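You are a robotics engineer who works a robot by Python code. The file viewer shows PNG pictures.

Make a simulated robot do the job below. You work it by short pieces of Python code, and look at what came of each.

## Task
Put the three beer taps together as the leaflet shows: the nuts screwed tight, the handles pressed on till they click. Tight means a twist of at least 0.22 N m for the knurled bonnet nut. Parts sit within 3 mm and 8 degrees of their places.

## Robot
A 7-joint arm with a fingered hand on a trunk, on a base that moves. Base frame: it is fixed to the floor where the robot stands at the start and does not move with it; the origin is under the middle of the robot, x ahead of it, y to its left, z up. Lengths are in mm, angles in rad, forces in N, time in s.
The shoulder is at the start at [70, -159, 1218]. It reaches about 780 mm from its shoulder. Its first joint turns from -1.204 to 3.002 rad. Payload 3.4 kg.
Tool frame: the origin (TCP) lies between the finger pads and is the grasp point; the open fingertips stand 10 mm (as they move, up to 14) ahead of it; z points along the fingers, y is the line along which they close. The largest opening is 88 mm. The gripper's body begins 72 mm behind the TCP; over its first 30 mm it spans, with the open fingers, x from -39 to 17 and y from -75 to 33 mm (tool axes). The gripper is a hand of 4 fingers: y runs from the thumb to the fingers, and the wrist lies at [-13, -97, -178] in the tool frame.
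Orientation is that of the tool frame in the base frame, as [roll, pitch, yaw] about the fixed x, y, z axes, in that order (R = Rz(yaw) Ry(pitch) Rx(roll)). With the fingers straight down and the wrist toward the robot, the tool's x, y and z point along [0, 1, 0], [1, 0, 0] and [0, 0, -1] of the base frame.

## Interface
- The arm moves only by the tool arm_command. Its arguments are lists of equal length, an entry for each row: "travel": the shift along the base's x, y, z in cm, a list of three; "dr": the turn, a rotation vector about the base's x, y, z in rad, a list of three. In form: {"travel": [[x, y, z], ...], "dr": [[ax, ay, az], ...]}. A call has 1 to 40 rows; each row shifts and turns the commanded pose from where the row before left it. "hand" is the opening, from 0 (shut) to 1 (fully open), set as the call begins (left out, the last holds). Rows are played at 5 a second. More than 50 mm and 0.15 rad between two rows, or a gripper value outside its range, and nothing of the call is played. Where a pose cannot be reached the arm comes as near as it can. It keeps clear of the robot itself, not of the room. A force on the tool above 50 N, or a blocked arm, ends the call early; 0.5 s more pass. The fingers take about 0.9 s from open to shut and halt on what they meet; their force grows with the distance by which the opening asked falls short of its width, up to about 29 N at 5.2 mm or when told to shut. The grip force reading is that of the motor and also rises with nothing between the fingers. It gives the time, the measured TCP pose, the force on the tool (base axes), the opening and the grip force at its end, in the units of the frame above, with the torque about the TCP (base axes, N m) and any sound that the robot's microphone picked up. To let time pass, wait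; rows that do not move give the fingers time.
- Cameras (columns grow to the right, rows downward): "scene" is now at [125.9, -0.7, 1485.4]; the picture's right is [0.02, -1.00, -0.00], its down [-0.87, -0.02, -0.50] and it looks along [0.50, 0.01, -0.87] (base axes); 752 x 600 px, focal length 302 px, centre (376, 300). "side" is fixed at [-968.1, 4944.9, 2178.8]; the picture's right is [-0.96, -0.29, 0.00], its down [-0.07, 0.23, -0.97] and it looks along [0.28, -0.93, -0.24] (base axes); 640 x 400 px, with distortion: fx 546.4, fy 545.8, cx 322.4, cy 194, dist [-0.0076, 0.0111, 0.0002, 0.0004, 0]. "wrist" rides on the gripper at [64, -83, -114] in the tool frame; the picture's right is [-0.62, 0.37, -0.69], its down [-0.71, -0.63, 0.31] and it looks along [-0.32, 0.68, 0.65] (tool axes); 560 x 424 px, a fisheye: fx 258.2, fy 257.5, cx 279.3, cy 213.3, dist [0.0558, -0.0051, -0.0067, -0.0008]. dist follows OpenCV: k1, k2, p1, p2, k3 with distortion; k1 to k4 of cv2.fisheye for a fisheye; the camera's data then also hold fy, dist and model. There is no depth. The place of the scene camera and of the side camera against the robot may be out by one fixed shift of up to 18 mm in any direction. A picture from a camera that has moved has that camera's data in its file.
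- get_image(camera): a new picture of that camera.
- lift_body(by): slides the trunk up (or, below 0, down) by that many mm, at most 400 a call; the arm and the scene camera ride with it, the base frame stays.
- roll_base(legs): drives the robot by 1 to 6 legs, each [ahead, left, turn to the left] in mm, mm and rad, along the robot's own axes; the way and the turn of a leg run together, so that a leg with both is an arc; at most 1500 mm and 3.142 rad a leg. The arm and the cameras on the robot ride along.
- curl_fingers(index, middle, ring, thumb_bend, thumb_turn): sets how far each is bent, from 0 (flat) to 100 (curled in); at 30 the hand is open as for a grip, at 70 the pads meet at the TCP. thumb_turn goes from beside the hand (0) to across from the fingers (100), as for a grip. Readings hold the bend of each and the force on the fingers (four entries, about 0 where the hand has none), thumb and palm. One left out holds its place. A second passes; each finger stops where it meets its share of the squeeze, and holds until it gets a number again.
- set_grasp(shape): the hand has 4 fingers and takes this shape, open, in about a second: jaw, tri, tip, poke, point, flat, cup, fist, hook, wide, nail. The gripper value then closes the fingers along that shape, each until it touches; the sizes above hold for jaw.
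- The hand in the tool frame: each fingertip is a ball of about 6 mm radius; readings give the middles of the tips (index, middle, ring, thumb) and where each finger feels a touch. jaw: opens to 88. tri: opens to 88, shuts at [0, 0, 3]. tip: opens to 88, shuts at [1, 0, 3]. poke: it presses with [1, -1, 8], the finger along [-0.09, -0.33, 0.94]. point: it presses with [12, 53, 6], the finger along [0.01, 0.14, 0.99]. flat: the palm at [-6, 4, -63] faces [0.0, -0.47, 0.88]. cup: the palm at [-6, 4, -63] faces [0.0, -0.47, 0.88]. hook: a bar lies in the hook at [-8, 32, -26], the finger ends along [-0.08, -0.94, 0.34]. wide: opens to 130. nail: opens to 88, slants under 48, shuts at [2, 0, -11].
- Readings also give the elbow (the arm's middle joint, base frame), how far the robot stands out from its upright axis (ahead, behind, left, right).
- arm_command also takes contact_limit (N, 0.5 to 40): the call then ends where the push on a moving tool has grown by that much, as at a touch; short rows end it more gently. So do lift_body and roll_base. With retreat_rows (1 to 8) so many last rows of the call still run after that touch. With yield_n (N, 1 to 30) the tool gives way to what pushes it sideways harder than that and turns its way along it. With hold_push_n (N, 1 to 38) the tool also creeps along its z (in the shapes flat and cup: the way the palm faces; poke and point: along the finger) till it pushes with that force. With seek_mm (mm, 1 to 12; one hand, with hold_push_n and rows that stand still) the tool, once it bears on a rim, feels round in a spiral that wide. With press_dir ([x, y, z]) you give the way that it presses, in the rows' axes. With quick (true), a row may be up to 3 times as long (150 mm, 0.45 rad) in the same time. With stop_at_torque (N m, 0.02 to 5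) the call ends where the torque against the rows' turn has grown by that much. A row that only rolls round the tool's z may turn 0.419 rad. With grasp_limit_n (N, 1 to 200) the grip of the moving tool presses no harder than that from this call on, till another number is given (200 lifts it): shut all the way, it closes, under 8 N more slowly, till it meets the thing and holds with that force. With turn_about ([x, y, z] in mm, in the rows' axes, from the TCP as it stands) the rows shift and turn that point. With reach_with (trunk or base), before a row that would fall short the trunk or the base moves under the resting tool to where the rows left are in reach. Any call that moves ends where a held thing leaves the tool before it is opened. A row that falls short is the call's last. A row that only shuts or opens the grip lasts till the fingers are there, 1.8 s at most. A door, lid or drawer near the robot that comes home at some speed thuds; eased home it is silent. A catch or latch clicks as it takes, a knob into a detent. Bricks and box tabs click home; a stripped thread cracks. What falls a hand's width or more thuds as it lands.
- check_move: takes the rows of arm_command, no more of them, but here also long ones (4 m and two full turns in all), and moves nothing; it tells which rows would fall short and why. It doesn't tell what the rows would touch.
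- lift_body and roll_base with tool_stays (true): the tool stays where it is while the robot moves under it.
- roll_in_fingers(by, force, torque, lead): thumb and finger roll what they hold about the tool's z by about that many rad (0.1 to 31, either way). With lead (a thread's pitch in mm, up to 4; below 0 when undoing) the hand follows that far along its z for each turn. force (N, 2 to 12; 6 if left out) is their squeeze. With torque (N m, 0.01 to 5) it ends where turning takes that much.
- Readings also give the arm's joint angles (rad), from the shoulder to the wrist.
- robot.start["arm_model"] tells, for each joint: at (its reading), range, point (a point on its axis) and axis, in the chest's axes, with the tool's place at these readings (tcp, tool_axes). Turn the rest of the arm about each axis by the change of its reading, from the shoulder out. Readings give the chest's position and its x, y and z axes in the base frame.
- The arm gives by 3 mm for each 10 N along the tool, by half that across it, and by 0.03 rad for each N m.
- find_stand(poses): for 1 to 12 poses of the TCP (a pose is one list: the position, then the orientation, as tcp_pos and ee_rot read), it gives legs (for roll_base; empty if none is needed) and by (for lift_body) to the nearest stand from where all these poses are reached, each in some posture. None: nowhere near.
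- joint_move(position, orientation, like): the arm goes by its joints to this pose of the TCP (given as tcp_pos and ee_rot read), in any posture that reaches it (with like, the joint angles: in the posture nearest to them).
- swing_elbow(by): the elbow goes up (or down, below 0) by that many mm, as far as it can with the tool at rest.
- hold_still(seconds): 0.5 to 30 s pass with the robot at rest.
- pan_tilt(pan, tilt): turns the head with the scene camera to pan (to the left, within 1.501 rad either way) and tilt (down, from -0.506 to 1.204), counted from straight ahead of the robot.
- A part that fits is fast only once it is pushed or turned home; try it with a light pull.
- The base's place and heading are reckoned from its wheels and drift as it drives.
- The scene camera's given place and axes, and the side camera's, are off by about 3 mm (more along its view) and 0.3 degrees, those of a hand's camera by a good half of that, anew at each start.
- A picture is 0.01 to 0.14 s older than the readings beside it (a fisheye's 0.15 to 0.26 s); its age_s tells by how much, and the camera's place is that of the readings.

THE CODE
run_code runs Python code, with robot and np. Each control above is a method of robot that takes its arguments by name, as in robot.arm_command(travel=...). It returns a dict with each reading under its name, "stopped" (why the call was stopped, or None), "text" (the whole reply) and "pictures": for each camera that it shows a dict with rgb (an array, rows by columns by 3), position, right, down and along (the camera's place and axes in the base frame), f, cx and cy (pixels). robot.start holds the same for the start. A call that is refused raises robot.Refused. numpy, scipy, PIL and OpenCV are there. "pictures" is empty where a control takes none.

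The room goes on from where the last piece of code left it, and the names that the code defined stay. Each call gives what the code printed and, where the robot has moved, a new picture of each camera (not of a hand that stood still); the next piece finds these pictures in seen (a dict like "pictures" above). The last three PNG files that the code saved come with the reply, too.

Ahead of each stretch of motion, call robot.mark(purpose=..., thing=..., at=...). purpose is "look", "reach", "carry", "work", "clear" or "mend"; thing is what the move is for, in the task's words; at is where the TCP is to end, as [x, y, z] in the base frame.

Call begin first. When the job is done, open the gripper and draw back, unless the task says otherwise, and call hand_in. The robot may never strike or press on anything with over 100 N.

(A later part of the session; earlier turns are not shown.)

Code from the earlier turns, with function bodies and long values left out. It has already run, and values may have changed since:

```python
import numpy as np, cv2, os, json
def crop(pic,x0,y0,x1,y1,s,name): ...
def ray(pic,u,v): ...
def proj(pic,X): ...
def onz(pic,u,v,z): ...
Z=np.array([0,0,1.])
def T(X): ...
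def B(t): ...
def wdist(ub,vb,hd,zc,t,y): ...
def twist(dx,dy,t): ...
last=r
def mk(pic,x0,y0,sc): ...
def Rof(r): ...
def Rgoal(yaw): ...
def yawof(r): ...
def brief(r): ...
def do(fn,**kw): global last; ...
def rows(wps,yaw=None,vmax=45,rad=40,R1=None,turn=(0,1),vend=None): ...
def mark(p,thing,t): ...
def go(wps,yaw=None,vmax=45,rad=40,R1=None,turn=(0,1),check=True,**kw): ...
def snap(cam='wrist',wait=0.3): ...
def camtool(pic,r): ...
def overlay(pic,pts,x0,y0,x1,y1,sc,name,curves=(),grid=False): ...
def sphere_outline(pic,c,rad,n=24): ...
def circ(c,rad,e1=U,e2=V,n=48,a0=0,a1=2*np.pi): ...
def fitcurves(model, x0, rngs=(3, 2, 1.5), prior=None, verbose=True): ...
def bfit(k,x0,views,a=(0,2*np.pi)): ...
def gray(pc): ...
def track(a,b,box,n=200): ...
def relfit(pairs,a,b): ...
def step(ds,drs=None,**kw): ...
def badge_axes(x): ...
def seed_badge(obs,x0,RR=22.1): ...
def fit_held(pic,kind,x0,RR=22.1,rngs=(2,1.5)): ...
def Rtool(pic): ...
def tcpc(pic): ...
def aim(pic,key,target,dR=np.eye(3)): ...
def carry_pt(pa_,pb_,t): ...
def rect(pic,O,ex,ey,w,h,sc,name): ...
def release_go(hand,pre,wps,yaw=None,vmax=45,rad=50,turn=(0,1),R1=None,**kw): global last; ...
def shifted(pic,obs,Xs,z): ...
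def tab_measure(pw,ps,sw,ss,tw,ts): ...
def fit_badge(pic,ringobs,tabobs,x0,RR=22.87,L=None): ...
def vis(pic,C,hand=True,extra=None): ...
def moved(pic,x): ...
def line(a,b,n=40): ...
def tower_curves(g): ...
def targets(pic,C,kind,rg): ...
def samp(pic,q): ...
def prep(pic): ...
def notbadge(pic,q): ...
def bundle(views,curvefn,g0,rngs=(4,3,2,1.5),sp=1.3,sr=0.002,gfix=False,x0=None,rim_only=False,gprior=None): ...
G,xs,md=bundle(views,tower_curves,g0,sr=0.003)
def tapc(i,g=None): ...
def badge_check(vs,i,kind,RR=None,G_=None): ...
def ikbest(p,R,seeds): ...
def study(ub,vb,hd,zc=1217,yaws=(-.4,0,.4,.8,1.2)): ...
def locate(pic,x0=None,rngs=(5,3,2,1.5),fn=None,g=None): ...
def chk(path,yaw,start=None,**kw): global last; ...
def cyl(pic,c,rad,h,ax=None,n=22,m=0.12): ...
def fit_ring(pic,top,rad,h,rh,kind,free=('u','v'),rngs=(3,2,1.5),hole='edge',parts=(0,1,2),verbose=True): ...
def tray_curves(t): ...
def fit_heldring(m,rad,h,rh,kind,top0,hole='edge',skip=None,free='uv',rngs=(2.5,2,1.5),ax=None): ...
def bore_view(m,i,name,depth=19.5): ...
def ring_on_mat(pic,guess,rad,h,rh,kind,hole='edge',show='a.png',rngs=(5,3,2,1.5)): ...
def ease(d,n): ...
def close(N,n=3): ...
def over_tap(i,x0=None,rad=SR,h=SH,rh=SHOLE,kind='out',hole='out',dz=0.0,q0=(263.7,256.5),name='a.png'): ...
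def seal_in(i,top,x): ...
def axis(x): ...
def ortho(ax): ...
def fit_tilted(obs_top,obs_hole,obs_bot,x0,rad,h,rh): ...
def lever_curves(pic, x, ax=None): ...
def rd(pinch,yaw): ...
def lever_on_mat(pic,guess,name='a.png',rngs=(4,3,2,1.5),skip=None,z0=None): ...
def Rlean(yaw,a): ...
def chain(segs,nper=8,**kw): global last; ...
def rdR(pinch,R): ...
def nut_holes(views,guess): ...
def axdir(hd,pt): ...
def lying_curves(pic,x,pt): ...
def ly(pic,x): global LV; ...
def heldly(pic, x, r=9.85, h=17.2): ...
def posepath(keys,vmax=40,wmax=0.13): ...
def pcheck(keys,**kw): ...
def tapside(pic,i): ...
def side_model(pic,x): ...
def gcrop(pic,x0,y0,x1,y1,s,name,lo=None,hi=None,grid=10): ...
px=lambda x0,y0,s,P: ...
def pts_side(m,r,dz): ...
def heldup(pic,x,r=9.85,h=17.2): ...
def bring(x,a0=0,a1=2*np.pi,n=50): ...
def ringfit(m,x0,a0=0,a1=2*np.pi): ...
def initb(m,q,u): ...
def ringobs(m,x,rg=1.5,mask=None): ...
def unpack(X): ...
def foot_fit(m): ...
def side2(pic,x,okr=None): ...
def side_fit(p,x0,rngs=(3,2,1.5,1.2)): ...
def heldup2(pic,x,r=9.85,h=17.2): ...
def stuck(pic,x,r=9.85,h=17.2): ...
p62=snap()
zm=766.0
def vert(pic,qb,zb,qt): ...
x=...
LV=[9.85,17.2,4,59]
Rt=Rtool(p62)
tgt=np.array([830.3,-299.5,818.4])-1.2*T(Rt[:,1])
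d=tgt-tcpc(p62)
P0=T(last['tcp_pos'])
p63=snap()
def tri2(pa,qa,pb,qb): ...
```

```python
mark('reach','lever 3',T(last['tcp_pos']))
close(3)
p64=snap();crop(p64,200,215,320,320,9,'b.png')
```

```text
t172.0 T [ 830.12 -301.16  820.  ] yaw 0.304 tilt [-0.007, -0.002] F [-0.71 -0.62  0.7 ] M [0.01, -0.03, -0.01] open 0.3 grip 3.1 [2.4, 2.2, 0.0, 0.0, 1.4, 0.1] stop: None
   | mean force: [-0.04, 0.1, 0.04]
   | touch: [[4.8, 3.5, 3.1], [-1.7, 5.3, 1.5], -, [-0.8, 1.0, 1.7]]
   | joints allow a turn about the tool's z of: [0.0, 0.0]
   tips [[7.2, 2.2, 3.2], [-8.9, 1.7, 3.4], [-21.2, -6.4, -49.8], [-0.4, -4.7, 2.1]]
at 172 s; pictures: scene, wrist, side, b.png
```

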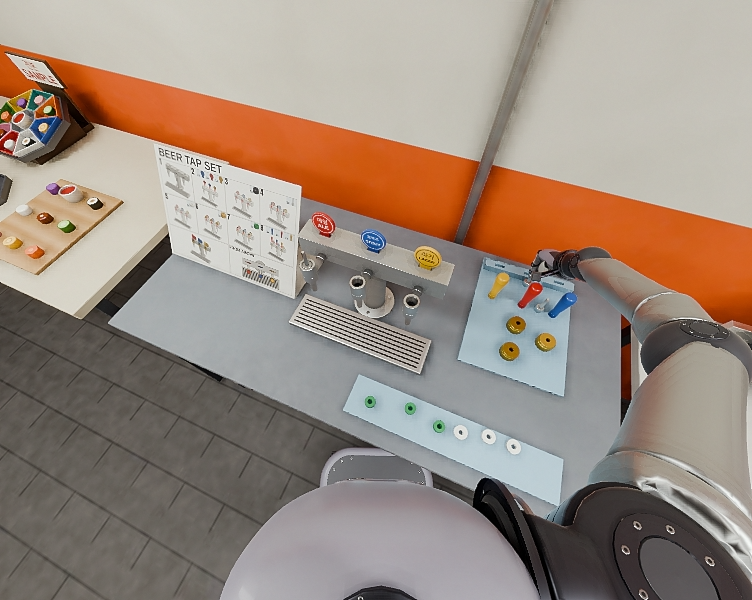

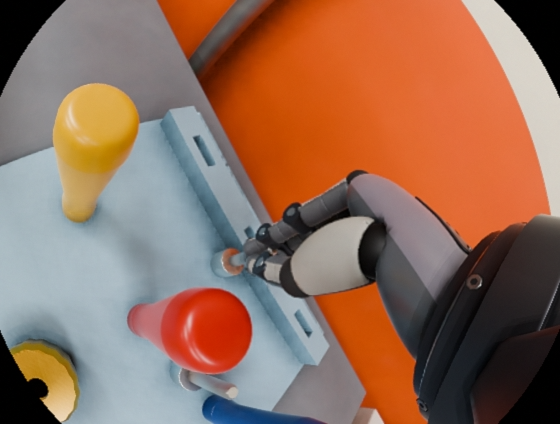

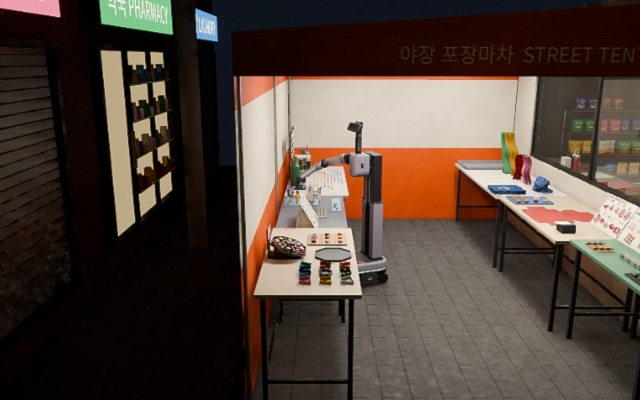

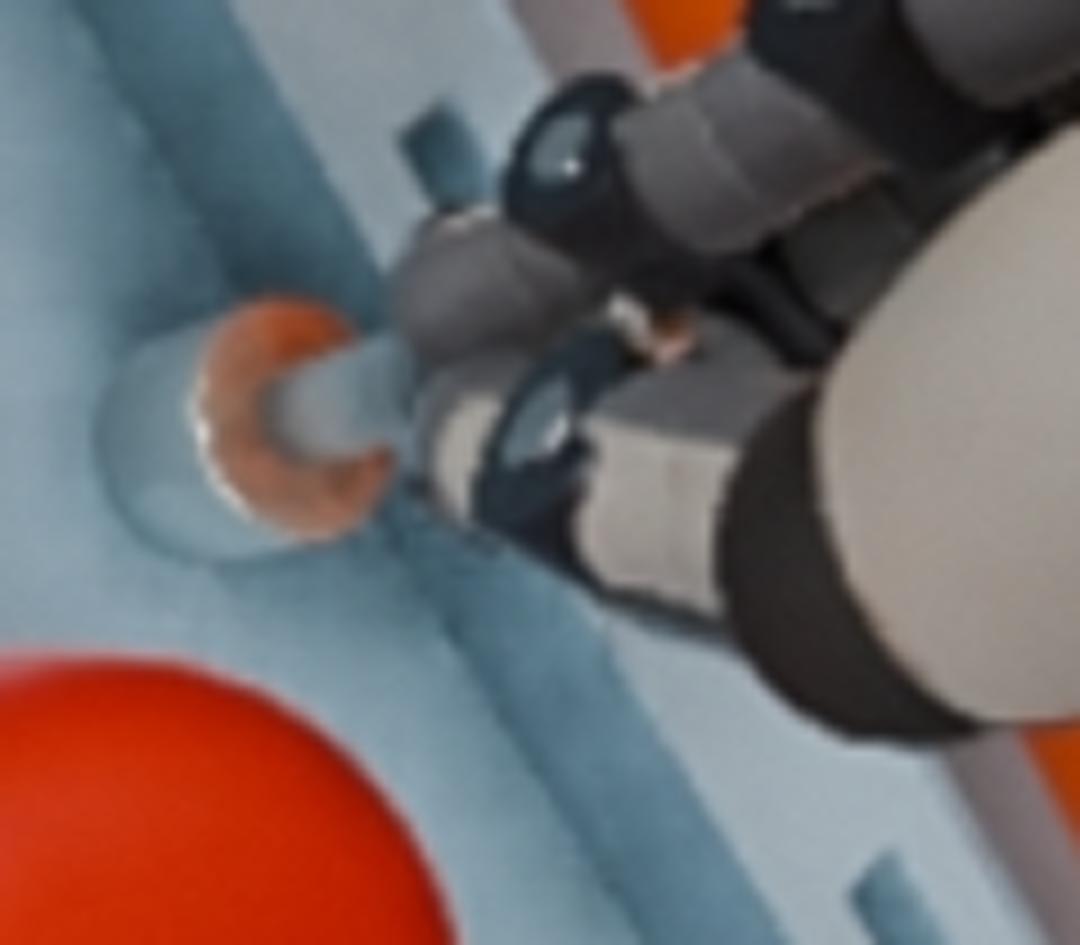

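```python
mark('carry','lever 3',T(last['tcp_pos'])+[0,0,14])
step(ease([0,0,14],3));print(last['fingertips'])
p65=snap();crop(p65,200,215,320,320,9,'b.png')
```

```text
t173.0 T [ 831.47 -300.84  833.4 ] yaw 0.304 tilt [-0.005, -0.002] F [-0.07  0.12  0.  ] M [-0.01, 0.0, 0.03] open 0.3 grip 3.3 [2.5, 2.3, 0.1, 0.0, 1.3, 0.0] stop: None
   | touch: [[6.0, 4.7, 2.8], [-2.4, 5.0, 1.1], -, [-0.4, 1.0, 1.9]]
   | joints allow a turn about the tool's z of: [0.0, 0.0]
[[7.2, 2.2, 3.2], [-8.9, 1.7, 3.4], [-21.1, -5.2, -51.0], [-0.4, -4.7, 2.1]]
at 173 s; pictures: scene, wrist, side, b.png
```

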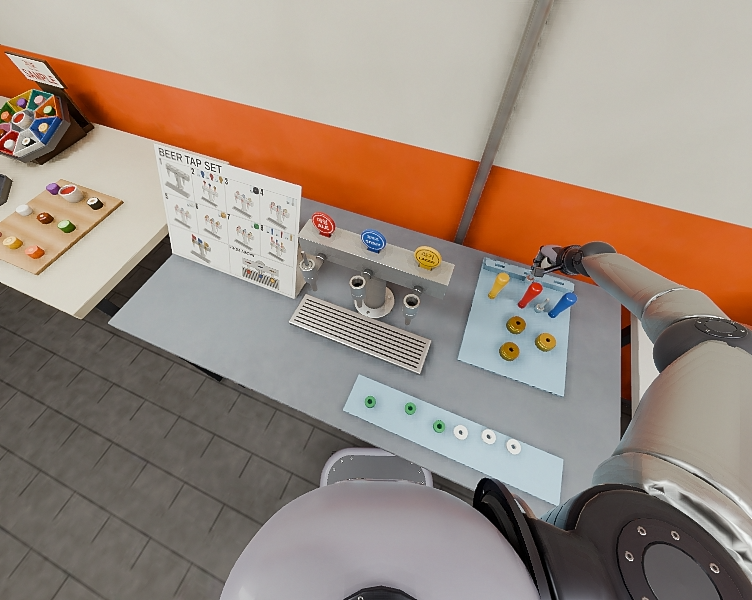

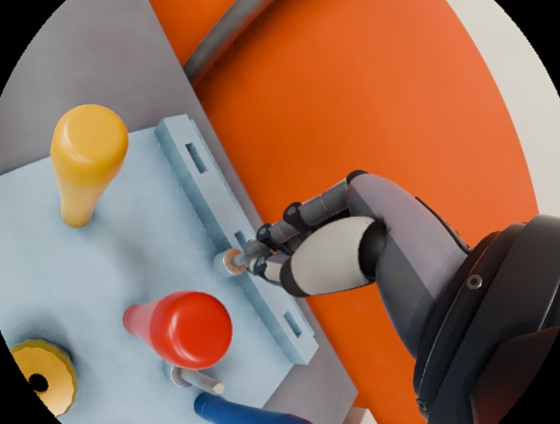

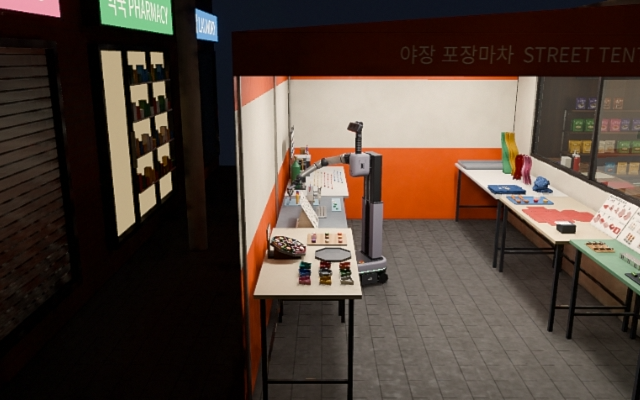

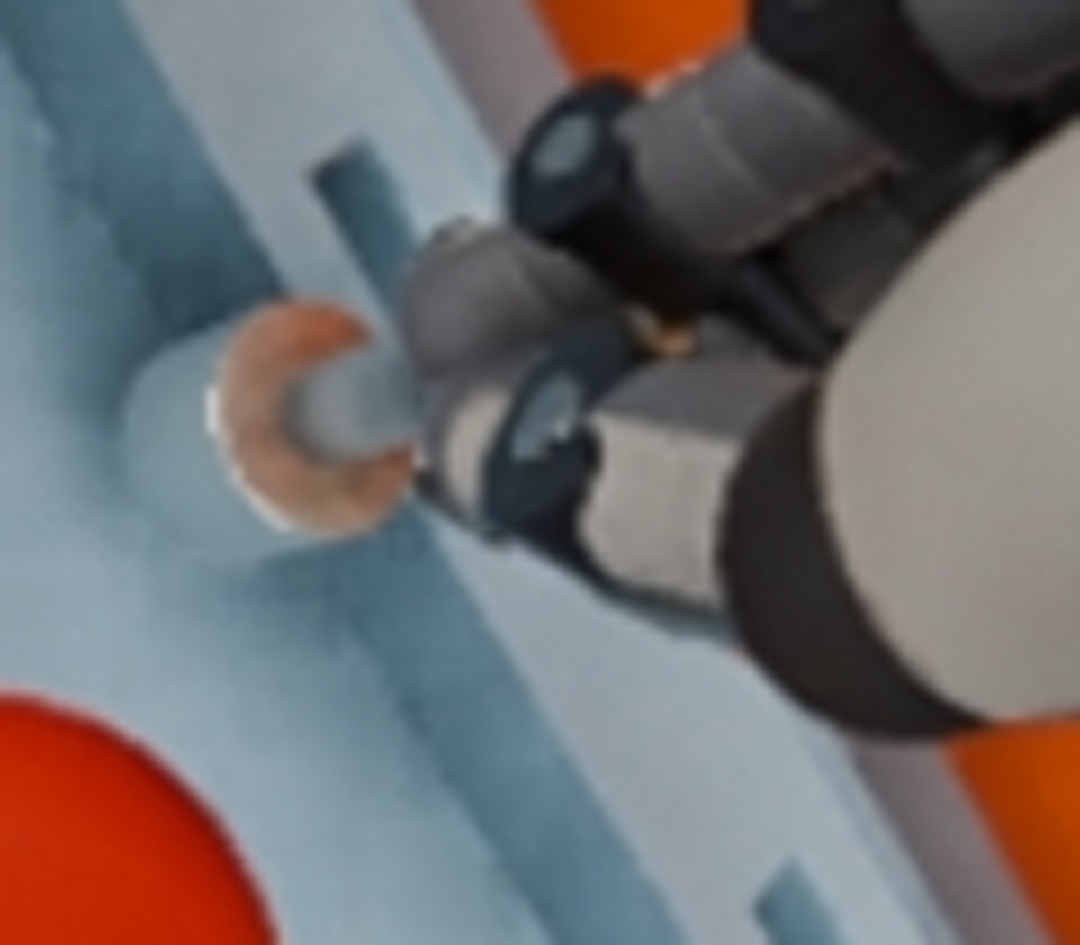

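```python
Rt=Rgoal(0.45);end=rdR(tapc(2)+[0,-1.5,63]-T(Rt@np.array([0,4.5,0])),Rt);print(end)
keys=[((826,-299,900),0.3,0),((770,-275,965),0.33,0),((600,-160,1030),0.45,0),((550,-30,1055),0.45,0),(end,0.45,0)]
tr,dr,PP=pcheck(keys,vmax=32);print(PP.round(0).tolist())
mark('carry','lever 3',end)
do('arm_command',travel=tr,dr=dr);print(last['fingertips'])
p66=snap();s66=snap('scene',0);crop(p66,170,205,310,325,8,'b.png');crop(s66,320,230,400,310,12,'c.png')
```

```text
[ 541.01   77.15 1039.62]
22 every row is in reach
fingertips at the last pose, as now bent (base frame): [[490.0, 238.0, 1038.0], [500.0, 227.0, 1038.0], [504.0, 213.0, 1092.0], [490.0, 229.0, 1039.0]]
[[831.0, -301.0, 833.0], [832.0, -301.0, 846.0], [831.0, -301.0, 871.0], [826.0, -299.0, 901.0], [811.0, -293.0, 928.0], [790.0, -284.0, 949.0], [767.0, -274.0, 967.0], [742.0, -262.0, 981.0], [716.0, -250.0, 993.0], [690.0, -236.0, 1003.0], [664.0, -220.0, 1010.0], [640.0, -201.0, 1017.0], [618.0, -181.0, 1024.0], [598.0, -158.0, 1031.0], [582.0, -132.0, 1038.0], [570.0, -104.0, 1045.0], [560.0, -75.0, 1051.0], [553.0, -45.0, 1054.0], [548.0, -15.0, 1055.0], [544.0, 16.0, 1051.0], [542.0, 47.0, 1046.0], [541.0, 67.0, 1042.0], [541.0, 77.0, 1040.0]]
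t178.3 T [ 538.69   76.44 1040.9 ] yaw 0.450 tilt [0.002, -0.0] F [-0.3  -0.64 -0.2 ] M [-0.01, 0.02, 0.02] open 0.3 grip 2.5 [2.5, 2.4, 0.0, 0.0, 1.2, 0.0] stop: None
   | touch: [[5.0, 4.5, 1.6], [-3.0, 5.2, 0.9], -, [-0.2, 1.2, 1.9]]
   | joints allow a turn about the tool's z of: [1.92, -4.014]
[[7.2, 2.2, 3.2], [-8.9, 1.7, 3.4], [-21.1, -5.2, -51.0], [0.8, -3.6, 1.6]]
at 178 s; pictures: scene, wrist, side, b.png, c.png
```

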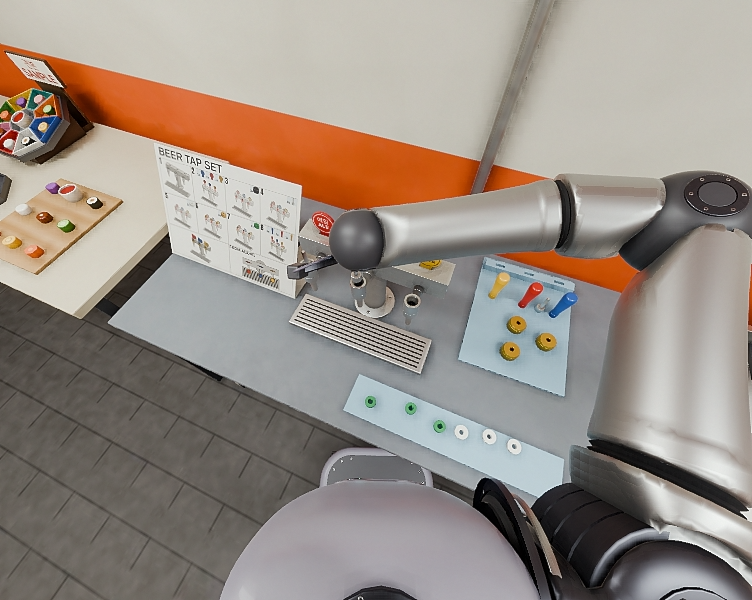

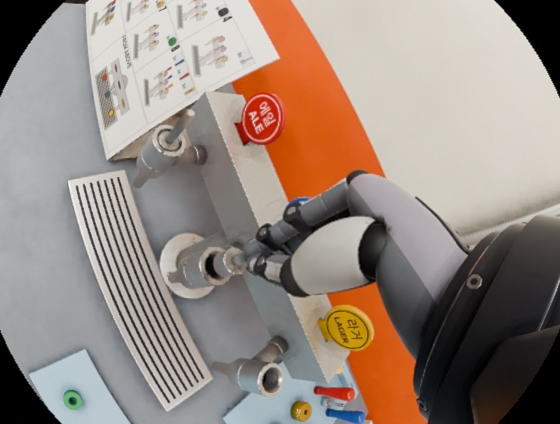

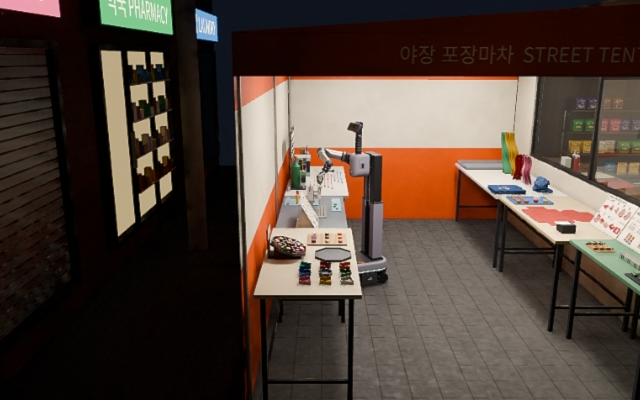

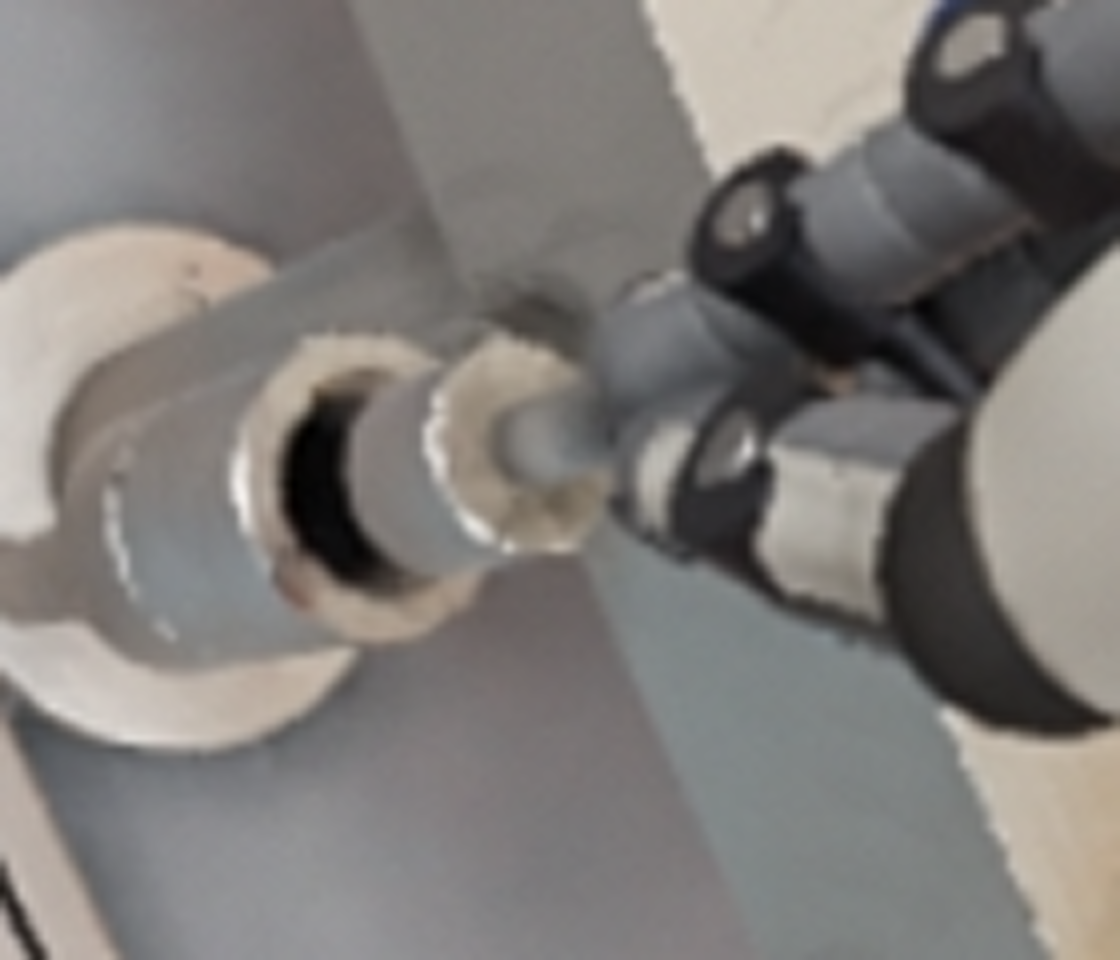

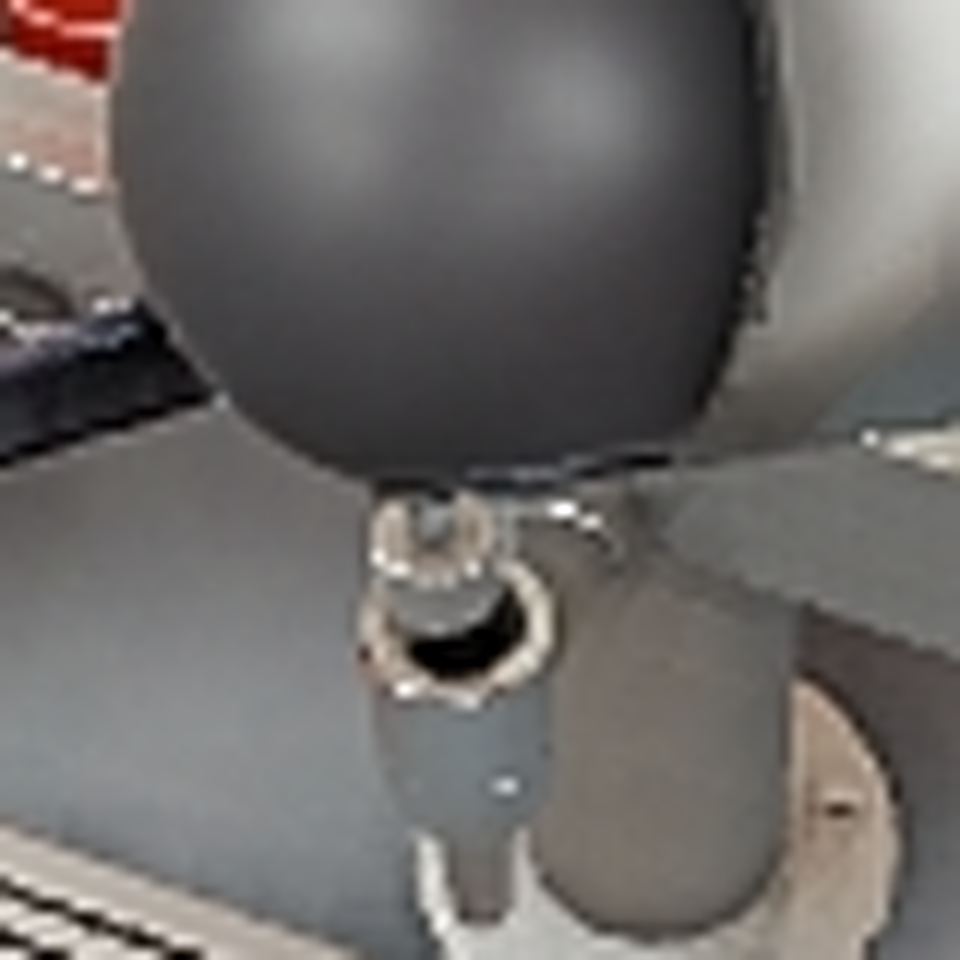

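```python
def toward(pic,c,ax=Z):
    d=pic['position']-c;d=d-(d@ax)*ax;d/=np.linalg.norm(d);return d,np.cross(ax,d)
def tapfix(m,i,a=1.75,rngs=(2,1.5,1),others=()):
    """shift the camera across its ray so that the near arc of tap i fits"""
    prep(m);c=B(tapc(i));d,s_=toward(m,c);r_=(c-m['position']);r_/=np.linalg.norm(r_);e2=np.cross(r_,s_)
    mv=lambda x:moved(m,T(x[0]*s_+x[1]*e2))
    cs=lambda x:[circ(c,G[5]+x[2],d,s_,30,-a,a),circ(c,G[6]+x[3],d,s_,30,-a,a)]
    x=fitcurves(lambda x:[(mv(x),C,k) for C,k in zip(cs(x),('in','out'))],np.zeros(4),rngs=rngs,prior=lambda x:x[2:]*0.7)
    return mv(x),cs(x)
def foot_curves(pic,x,full=True):
    b=B(x[:3]);ax=B([x[3],x[4],1]);ax/=np.linalg.norm(ax);r,h=x[5],17.2;d,s_=toward(pic,b,ax)
    return [(circ(b,r-.2,d,s_,16,-1.2,1.2),'edge'),(circ(b+h*ax,r-.3,d,s_,22,-1.9,1.9),'in')]
def hang(pw,ps,i,x0=None,off=(0,4.8,0),drop=51):
    m,xw=locate(pw,np.r_[0,1.5,0,0,0,0] if x0 is None else x0,rngs=(4,3,2,1.5));m,cw=tapfix(m,i);prep(m)
    piv=tcpc(m)+T(Rtool(m)@np.array(off));vs=[m];cs_=[]
    if ps is not None: s,cs_=tapfix(ps,i);prep(s);vs.append(s)
    def pri(x):
        top=x[:3]+np.array([x[3],x[4],1])*(piv[2]-x[2]);return np.r_[(top[:2]-piv[:2])*0.5,(x[2]-(piv[2]-drop))*0.15,(x[5]-9.85)*2]
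    best=None
    for dz in (-2,0,2):
        x=fitcurves(lambda x:[(v,C,k) for v in vs for C,k in foot_curves(v,x)],np.r_[piv-[0,0,drop+dz],0,0,9.85],rngs=(3,2,1.5,1),prior=pri,verbose=False)
        print('foot',x[:3],'tilt',np.degrees(x[3:5]),'r',x[5].round(2),'to tap',tapc(i)-x[:3],'below pinch',(piv[2]-x[2]).round(1))
        if dz==0:best=x
    x=best;q=proj(m,B(x[:3])).astype(int);overlay(m,[],q[0]-35,q[1]-35,q[0]+45,q[1]+35,13,'a.png',cw+[C for C,k in foot_curves(m,x)])
    if ps is not None: q=proj(s,B(x[:3])).astype(int);overlay(s,[],q[0]-20,q[1]-20,q[0]+20,q[1]+20,24,'b.png',cs_+[C for C,k in foot_curves(s,x)])
    return m,x,xw
m66,xf,xw=hang(p66,s66,2)
```

```text
view corr [-1.79  0.23  1.89] [-3.98 -0.71  2.81] med 0.28
fit [-0.04  0.16  0.17 -0.45] med px 0.30
fit [-2.87  0.02  0.31 -0.18] med px 0.18
foot [543.37  81.6  990.03] tilt [-6.53  1.35] r 10.04 to tap [  3.14   0.15 -15.82] below pinch 48.8
foot [543.37  81.59 990.04] tilt [-6.47  1.4 ] r 10.05 to tap [  3.14   0.16 -15.82] below pinch 48.8
foot [535.76  82.96 988.15] tilt [15.98 -2.17] r 9.8 to tap [ 10.74  -1.21 -13.93] below pinch 50.7
at 178 s; pictures: a.png, b.png
```

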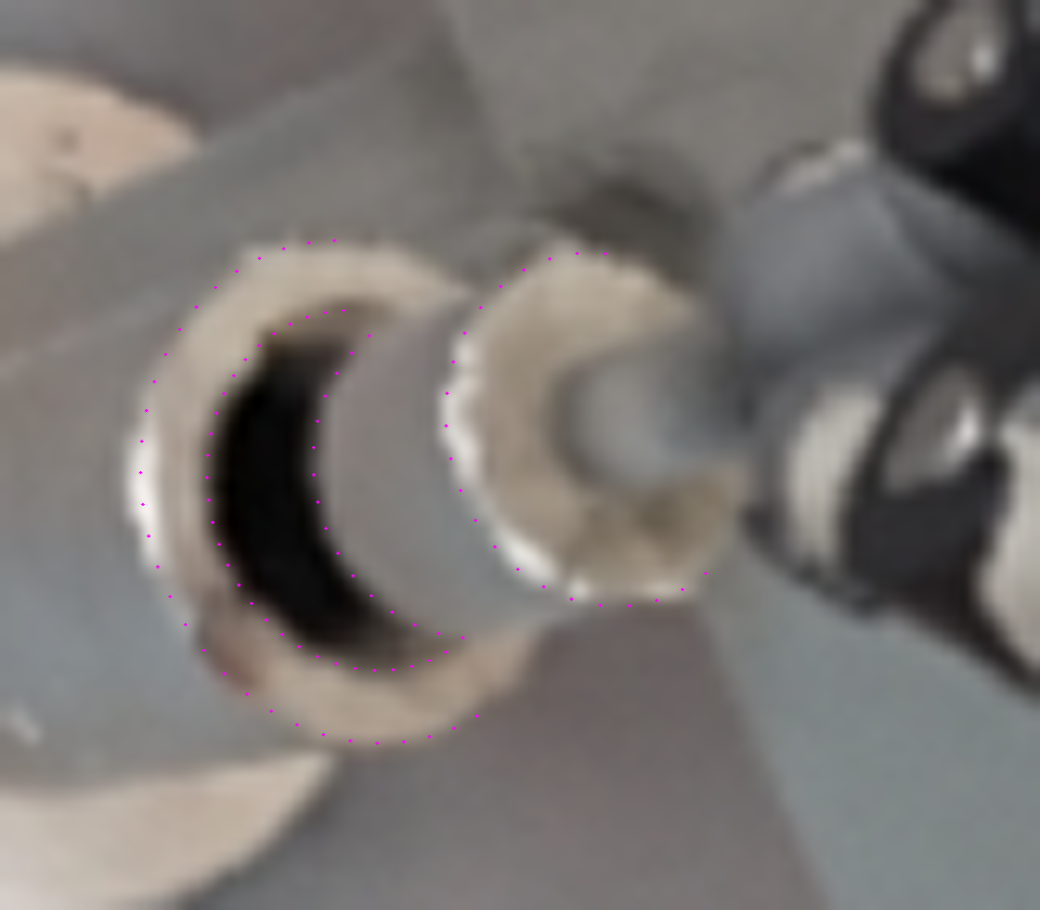

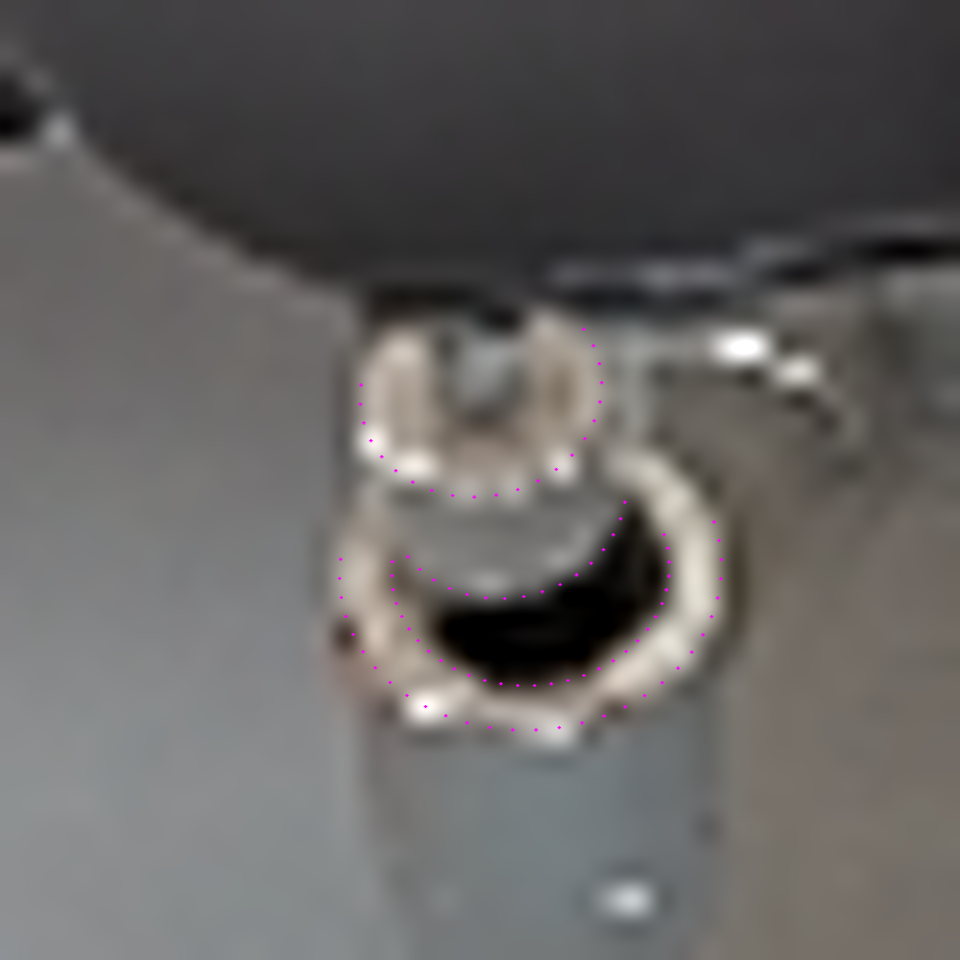

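```python
mark('carry','lever 3',T(last['tcp_pos'])+[3.2,0.2,-33])
step([[1.8,0.1,-3],[1.4,0.1,-4],[0,0,-4],[0,0,-2.5],[0,0,-2.5],[0,0,-2.5],[0,0,-3],[0,0,-4],[0,0,-3],[0,0,-2.5],[0,0,-2],[0,0,-1.5]],contact_limit=2.0);print(last['fingertips'])
p67=snap();s67=snap('scene',0);crop(p67,170,205,310,325,8,'b.png');crop(s67,320,230,400,310,12,'c.png')
m67,xw=locate(p67,xw,rngs=(4,3,2,1.5));print(tcpc(m66),tcpc(m67))
```

```text
t181.1 T [ 541.53   76.51 1008.4 ] yaw 0.450 tilt [0.003, 0.0] F [0.09 0.29 1.5 ] M [0.01, -0.03, -0.01] open 0.3 grip 3.0 [2.8, 2.6, 0.0, 0.1, 1.1, 0.0] stop: None
   | touch: [[4.5, 5.3, 2.5], [-3.4, 6.0, -0.3], -, [0.7, 1.2, 0.8]]
   | joints allow a turn about the tool's z of: [1.745, -4.014]
[[7.2, 2.2, 3.2], [-8.9, 1.7, 3.4], [-21.1, -5.2, -51.0], [0.8, -3.6, 1.6]]
view corr [-1.9   2.33  1.58] [-2.8  -1.74  3.99] med 0.28
[ 537.69   79.12 1038.84] [ 541.81   79.56 1006.13]
at 181 s; pictures: scene, wrist, side, b.png, c.png
```

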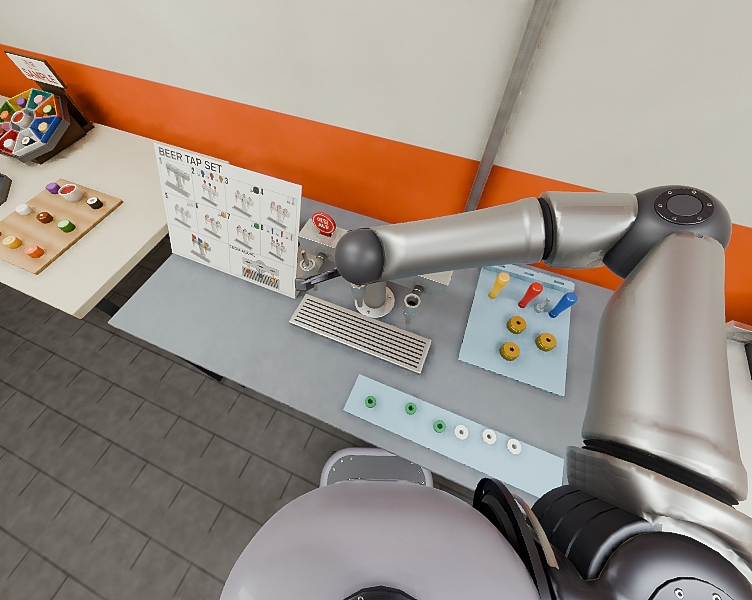

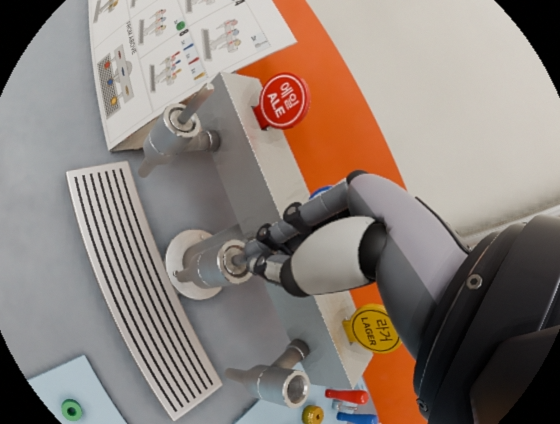

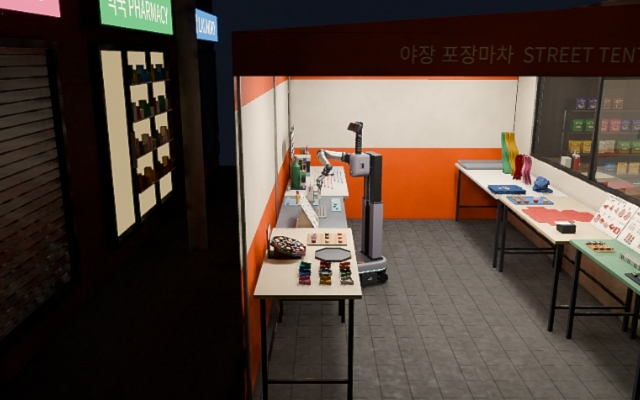

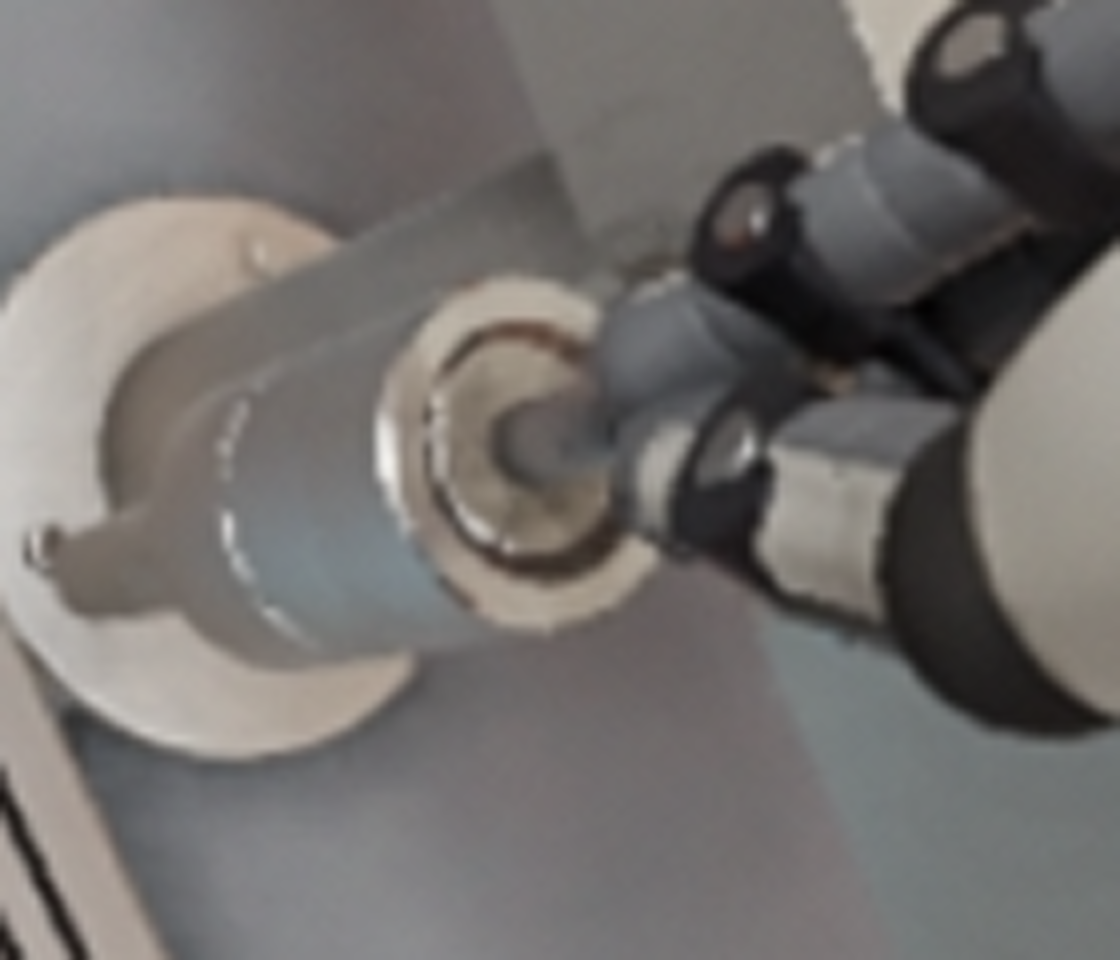

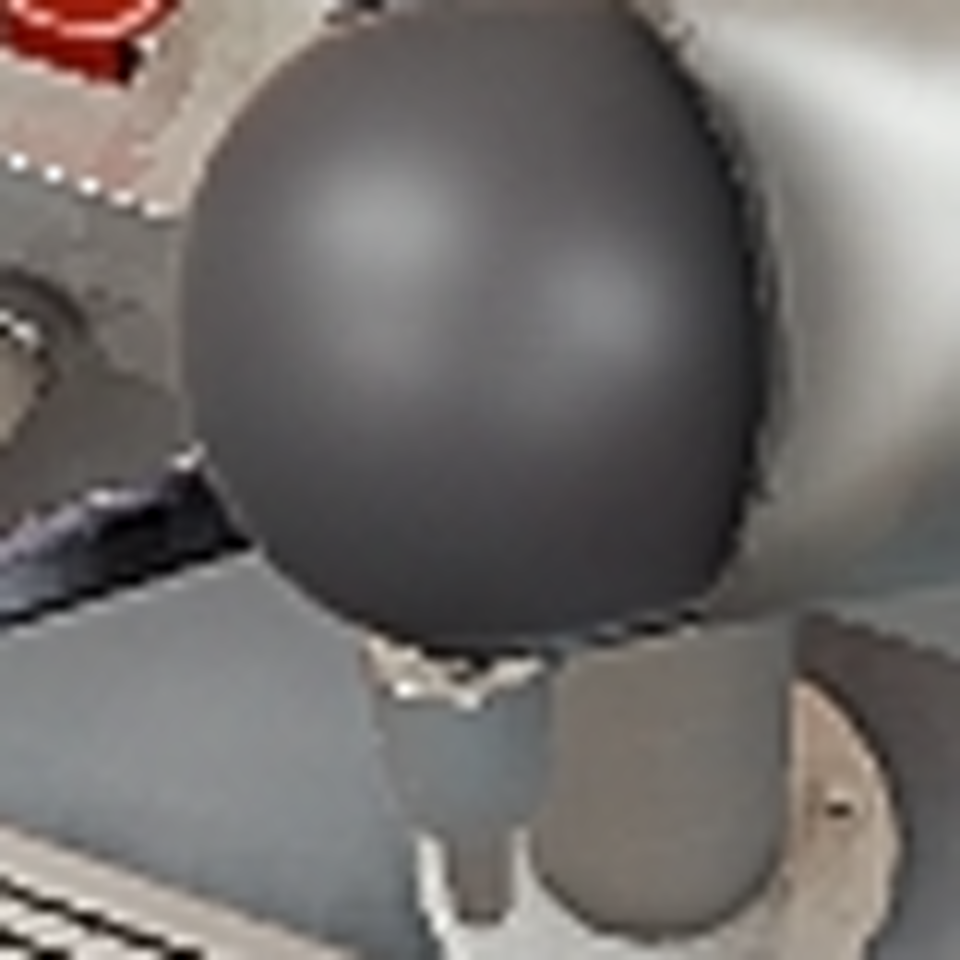

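```python
P0=T(last['tcp_pos']);mark('clear','lever 3',P0+[0,0,30])
do('set_grasp',shape='jaw');print(last['fingertips'])
p68=snap();crop(p68,170,205,310,325,8,'b.png')
Rt=Rgoal(0.5);end=rdR(np.array([761.7,-338.9,880])-T(Rt@np.array([-1.3,1.2,0])),Rt)
keys=[(P0+[0,-4,32],0.45,0),((548,-20,1056),0.45,0),((600,-165,1030),0.48,0),((715,-295,950),0.5,0),(end,0.5,0)]
tr,dr,PP=pcheck(keys,vmax=45);print(PP.round(0).tolist())
```

```text
t182.0 T [ 542.26   77.86 1006.8 ] yaw 0.450 tilt [0.002, -0.0] F [ 0.56 -0.9   0.4 ] M [0.01, 0.0, -0.02] open 80.5 grip 0.0 [0.0, 0.0, 0.1, 0.1, 0.0, 0.0] stop: None
[[5.9, 46.0, 4.4], [-9.6, 48.0, 4.3], [-22.8, 45.3, 1.1], [-0.6, -47.3, 1.5]]
15 every row is in reach
fingertips at the last pose, as now bent (base frame): [[854.0, -67.0, 879.0], [867.0, -74.0, 879.0], [877.0, -84.0, 882.0], [789.0, -140.0, 881.0]]
[[542.0, 78.0, 1007.0], [542.0, 77.0, 1024.0], [542.0, 60.0, 1053.0], [544.0, 17.0, 1059.0], [549.0, -26.0, 1055.0], [557.0, -69.0, 1050.0], [571.0, -110.0, 1043.0], [589.0, -148.0, 1035.0], [613.0, -183.0, 1024.0], [639.0, -216.0, 1011.0], [666.0, -245.0, 994.0], [693.0, -273.0, 973.0], [718.0, -298.0, 947.0], [739.0, -319.0, 916.0], [752.0, -333.0, 894.0], [759.0, -340.0, 882.0]]
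at 183 s; pictures: scene, wrist, side, b.png
```

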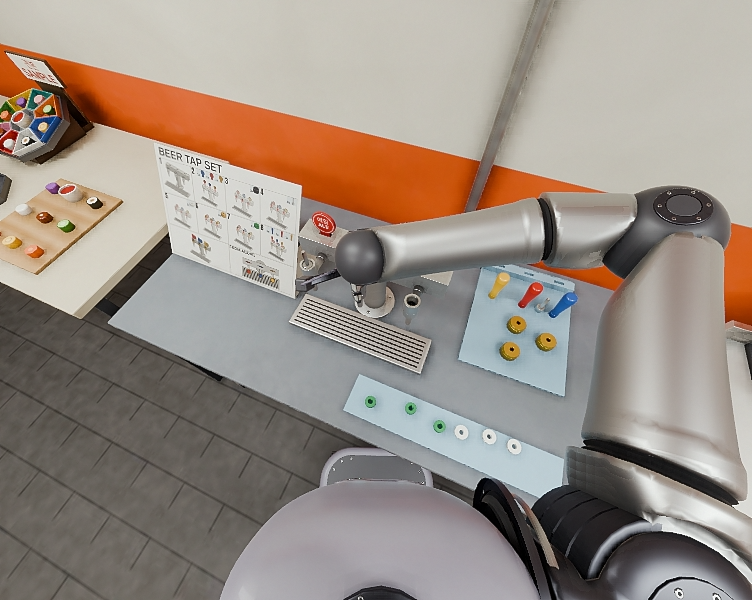

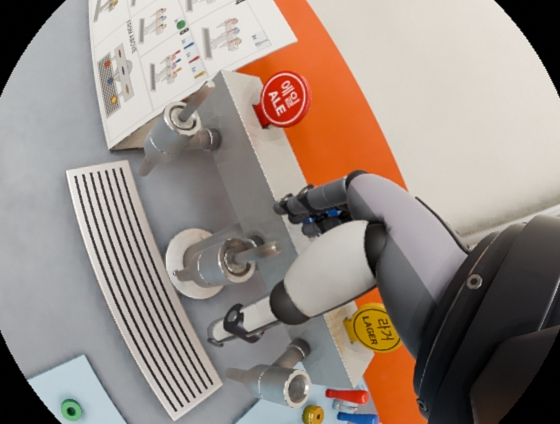

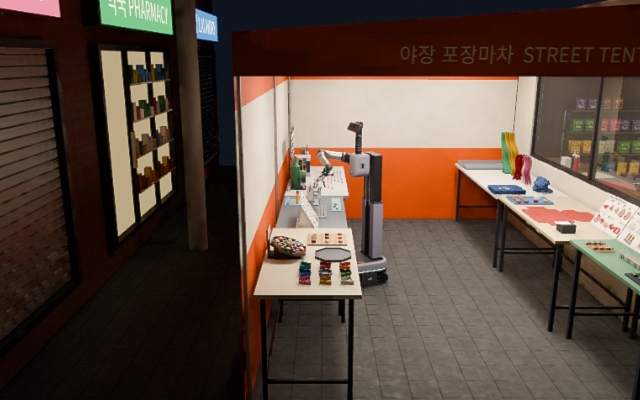

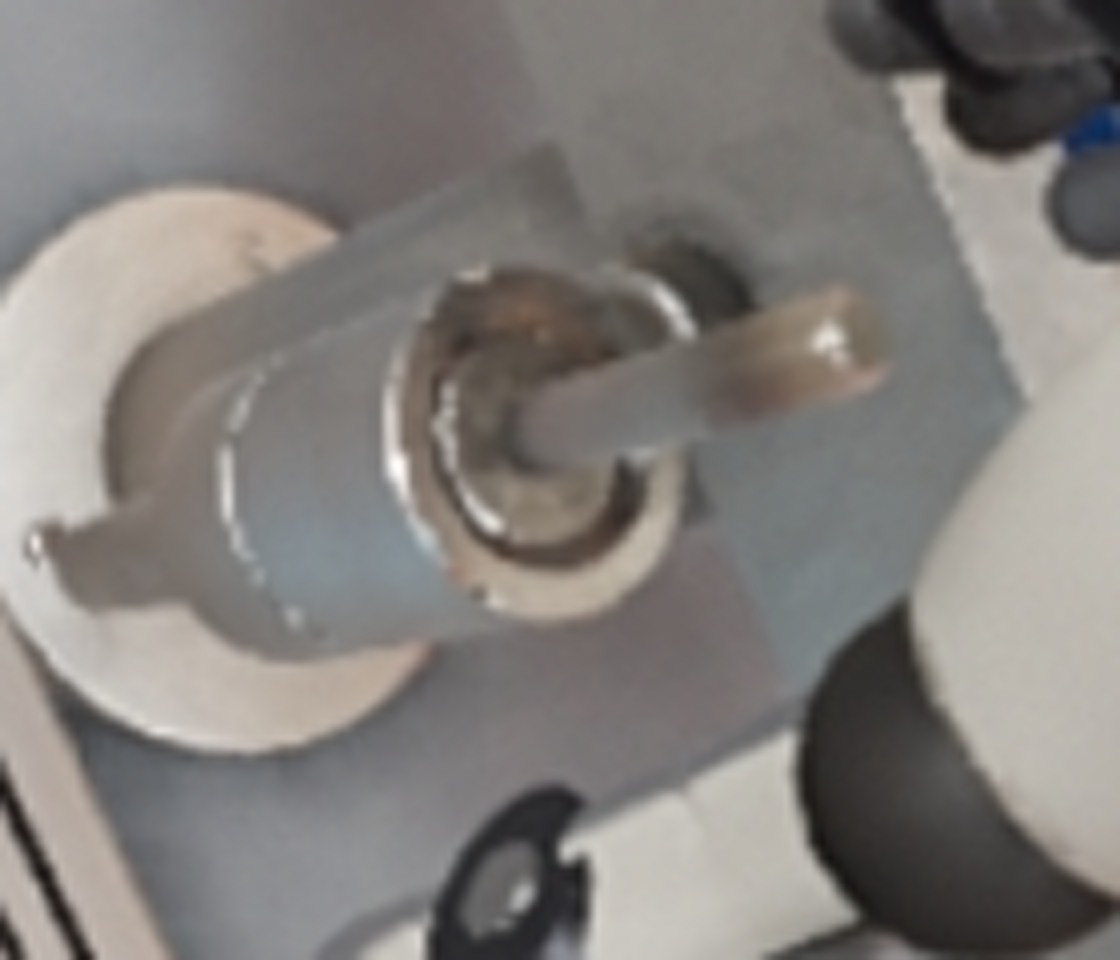

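```python
keys=[(P0+[0,-3,34],0.45,0),((548,-20,1058),0.45,0),((600,-165,1030),0.48,0),((735,-313,950),0.5,0),(end,0.5,0)]
tr,dr,PP=pcheck(keys,vmax=45);print(PP[-5:].round(0).tolist())
mark('reach','lever 2',end)
do('arm_command',travel=tr,dr=dr,hand=0.3);print(last['fingertips'])
p69=snap();print(tcpc(p69));crop(p69,130,170,310,350,6,'b.png')
```

```text
15 every row is in reach
fingertips at the last pose, as now bent (base frame): [[855.0, -66.0, 879.0], [867.0, -74.0, 879.0], [877.0, -84.0, 882.0], [789.0, -140.0, 881.0]]
[[703.0, -281.0, 986.0], [729.0, -307.0, 960.0], [747.0, -326.0, 923.0], [755.0, -335.0, 896.0], [759.0, -340.0, 882.0]]
t189.6 T [ 759.  -338.5  880.3] yaw 0.492 tilt [0.002, -0.007] F [ 0.27 -0.82 -0.3 ] M [0.0, 0.0, 0.01] open 27.6 grip 0.0 [0.1, 0.0, 0.0, 0.0, 0.1, 0.0] stop: None
   | joints allow a turn about the tool's z of: [0.0, 0.0]
[[4.8, 19.2, 3.0], [-8.5, 19.1, 3.3], [-22.7, 19.6, 0.8], [0.6, -18.6, 2.1]]
[ 758.11 -336.09  878.14]
at 190 s; pictures: scene, wrist, side, b.png
```

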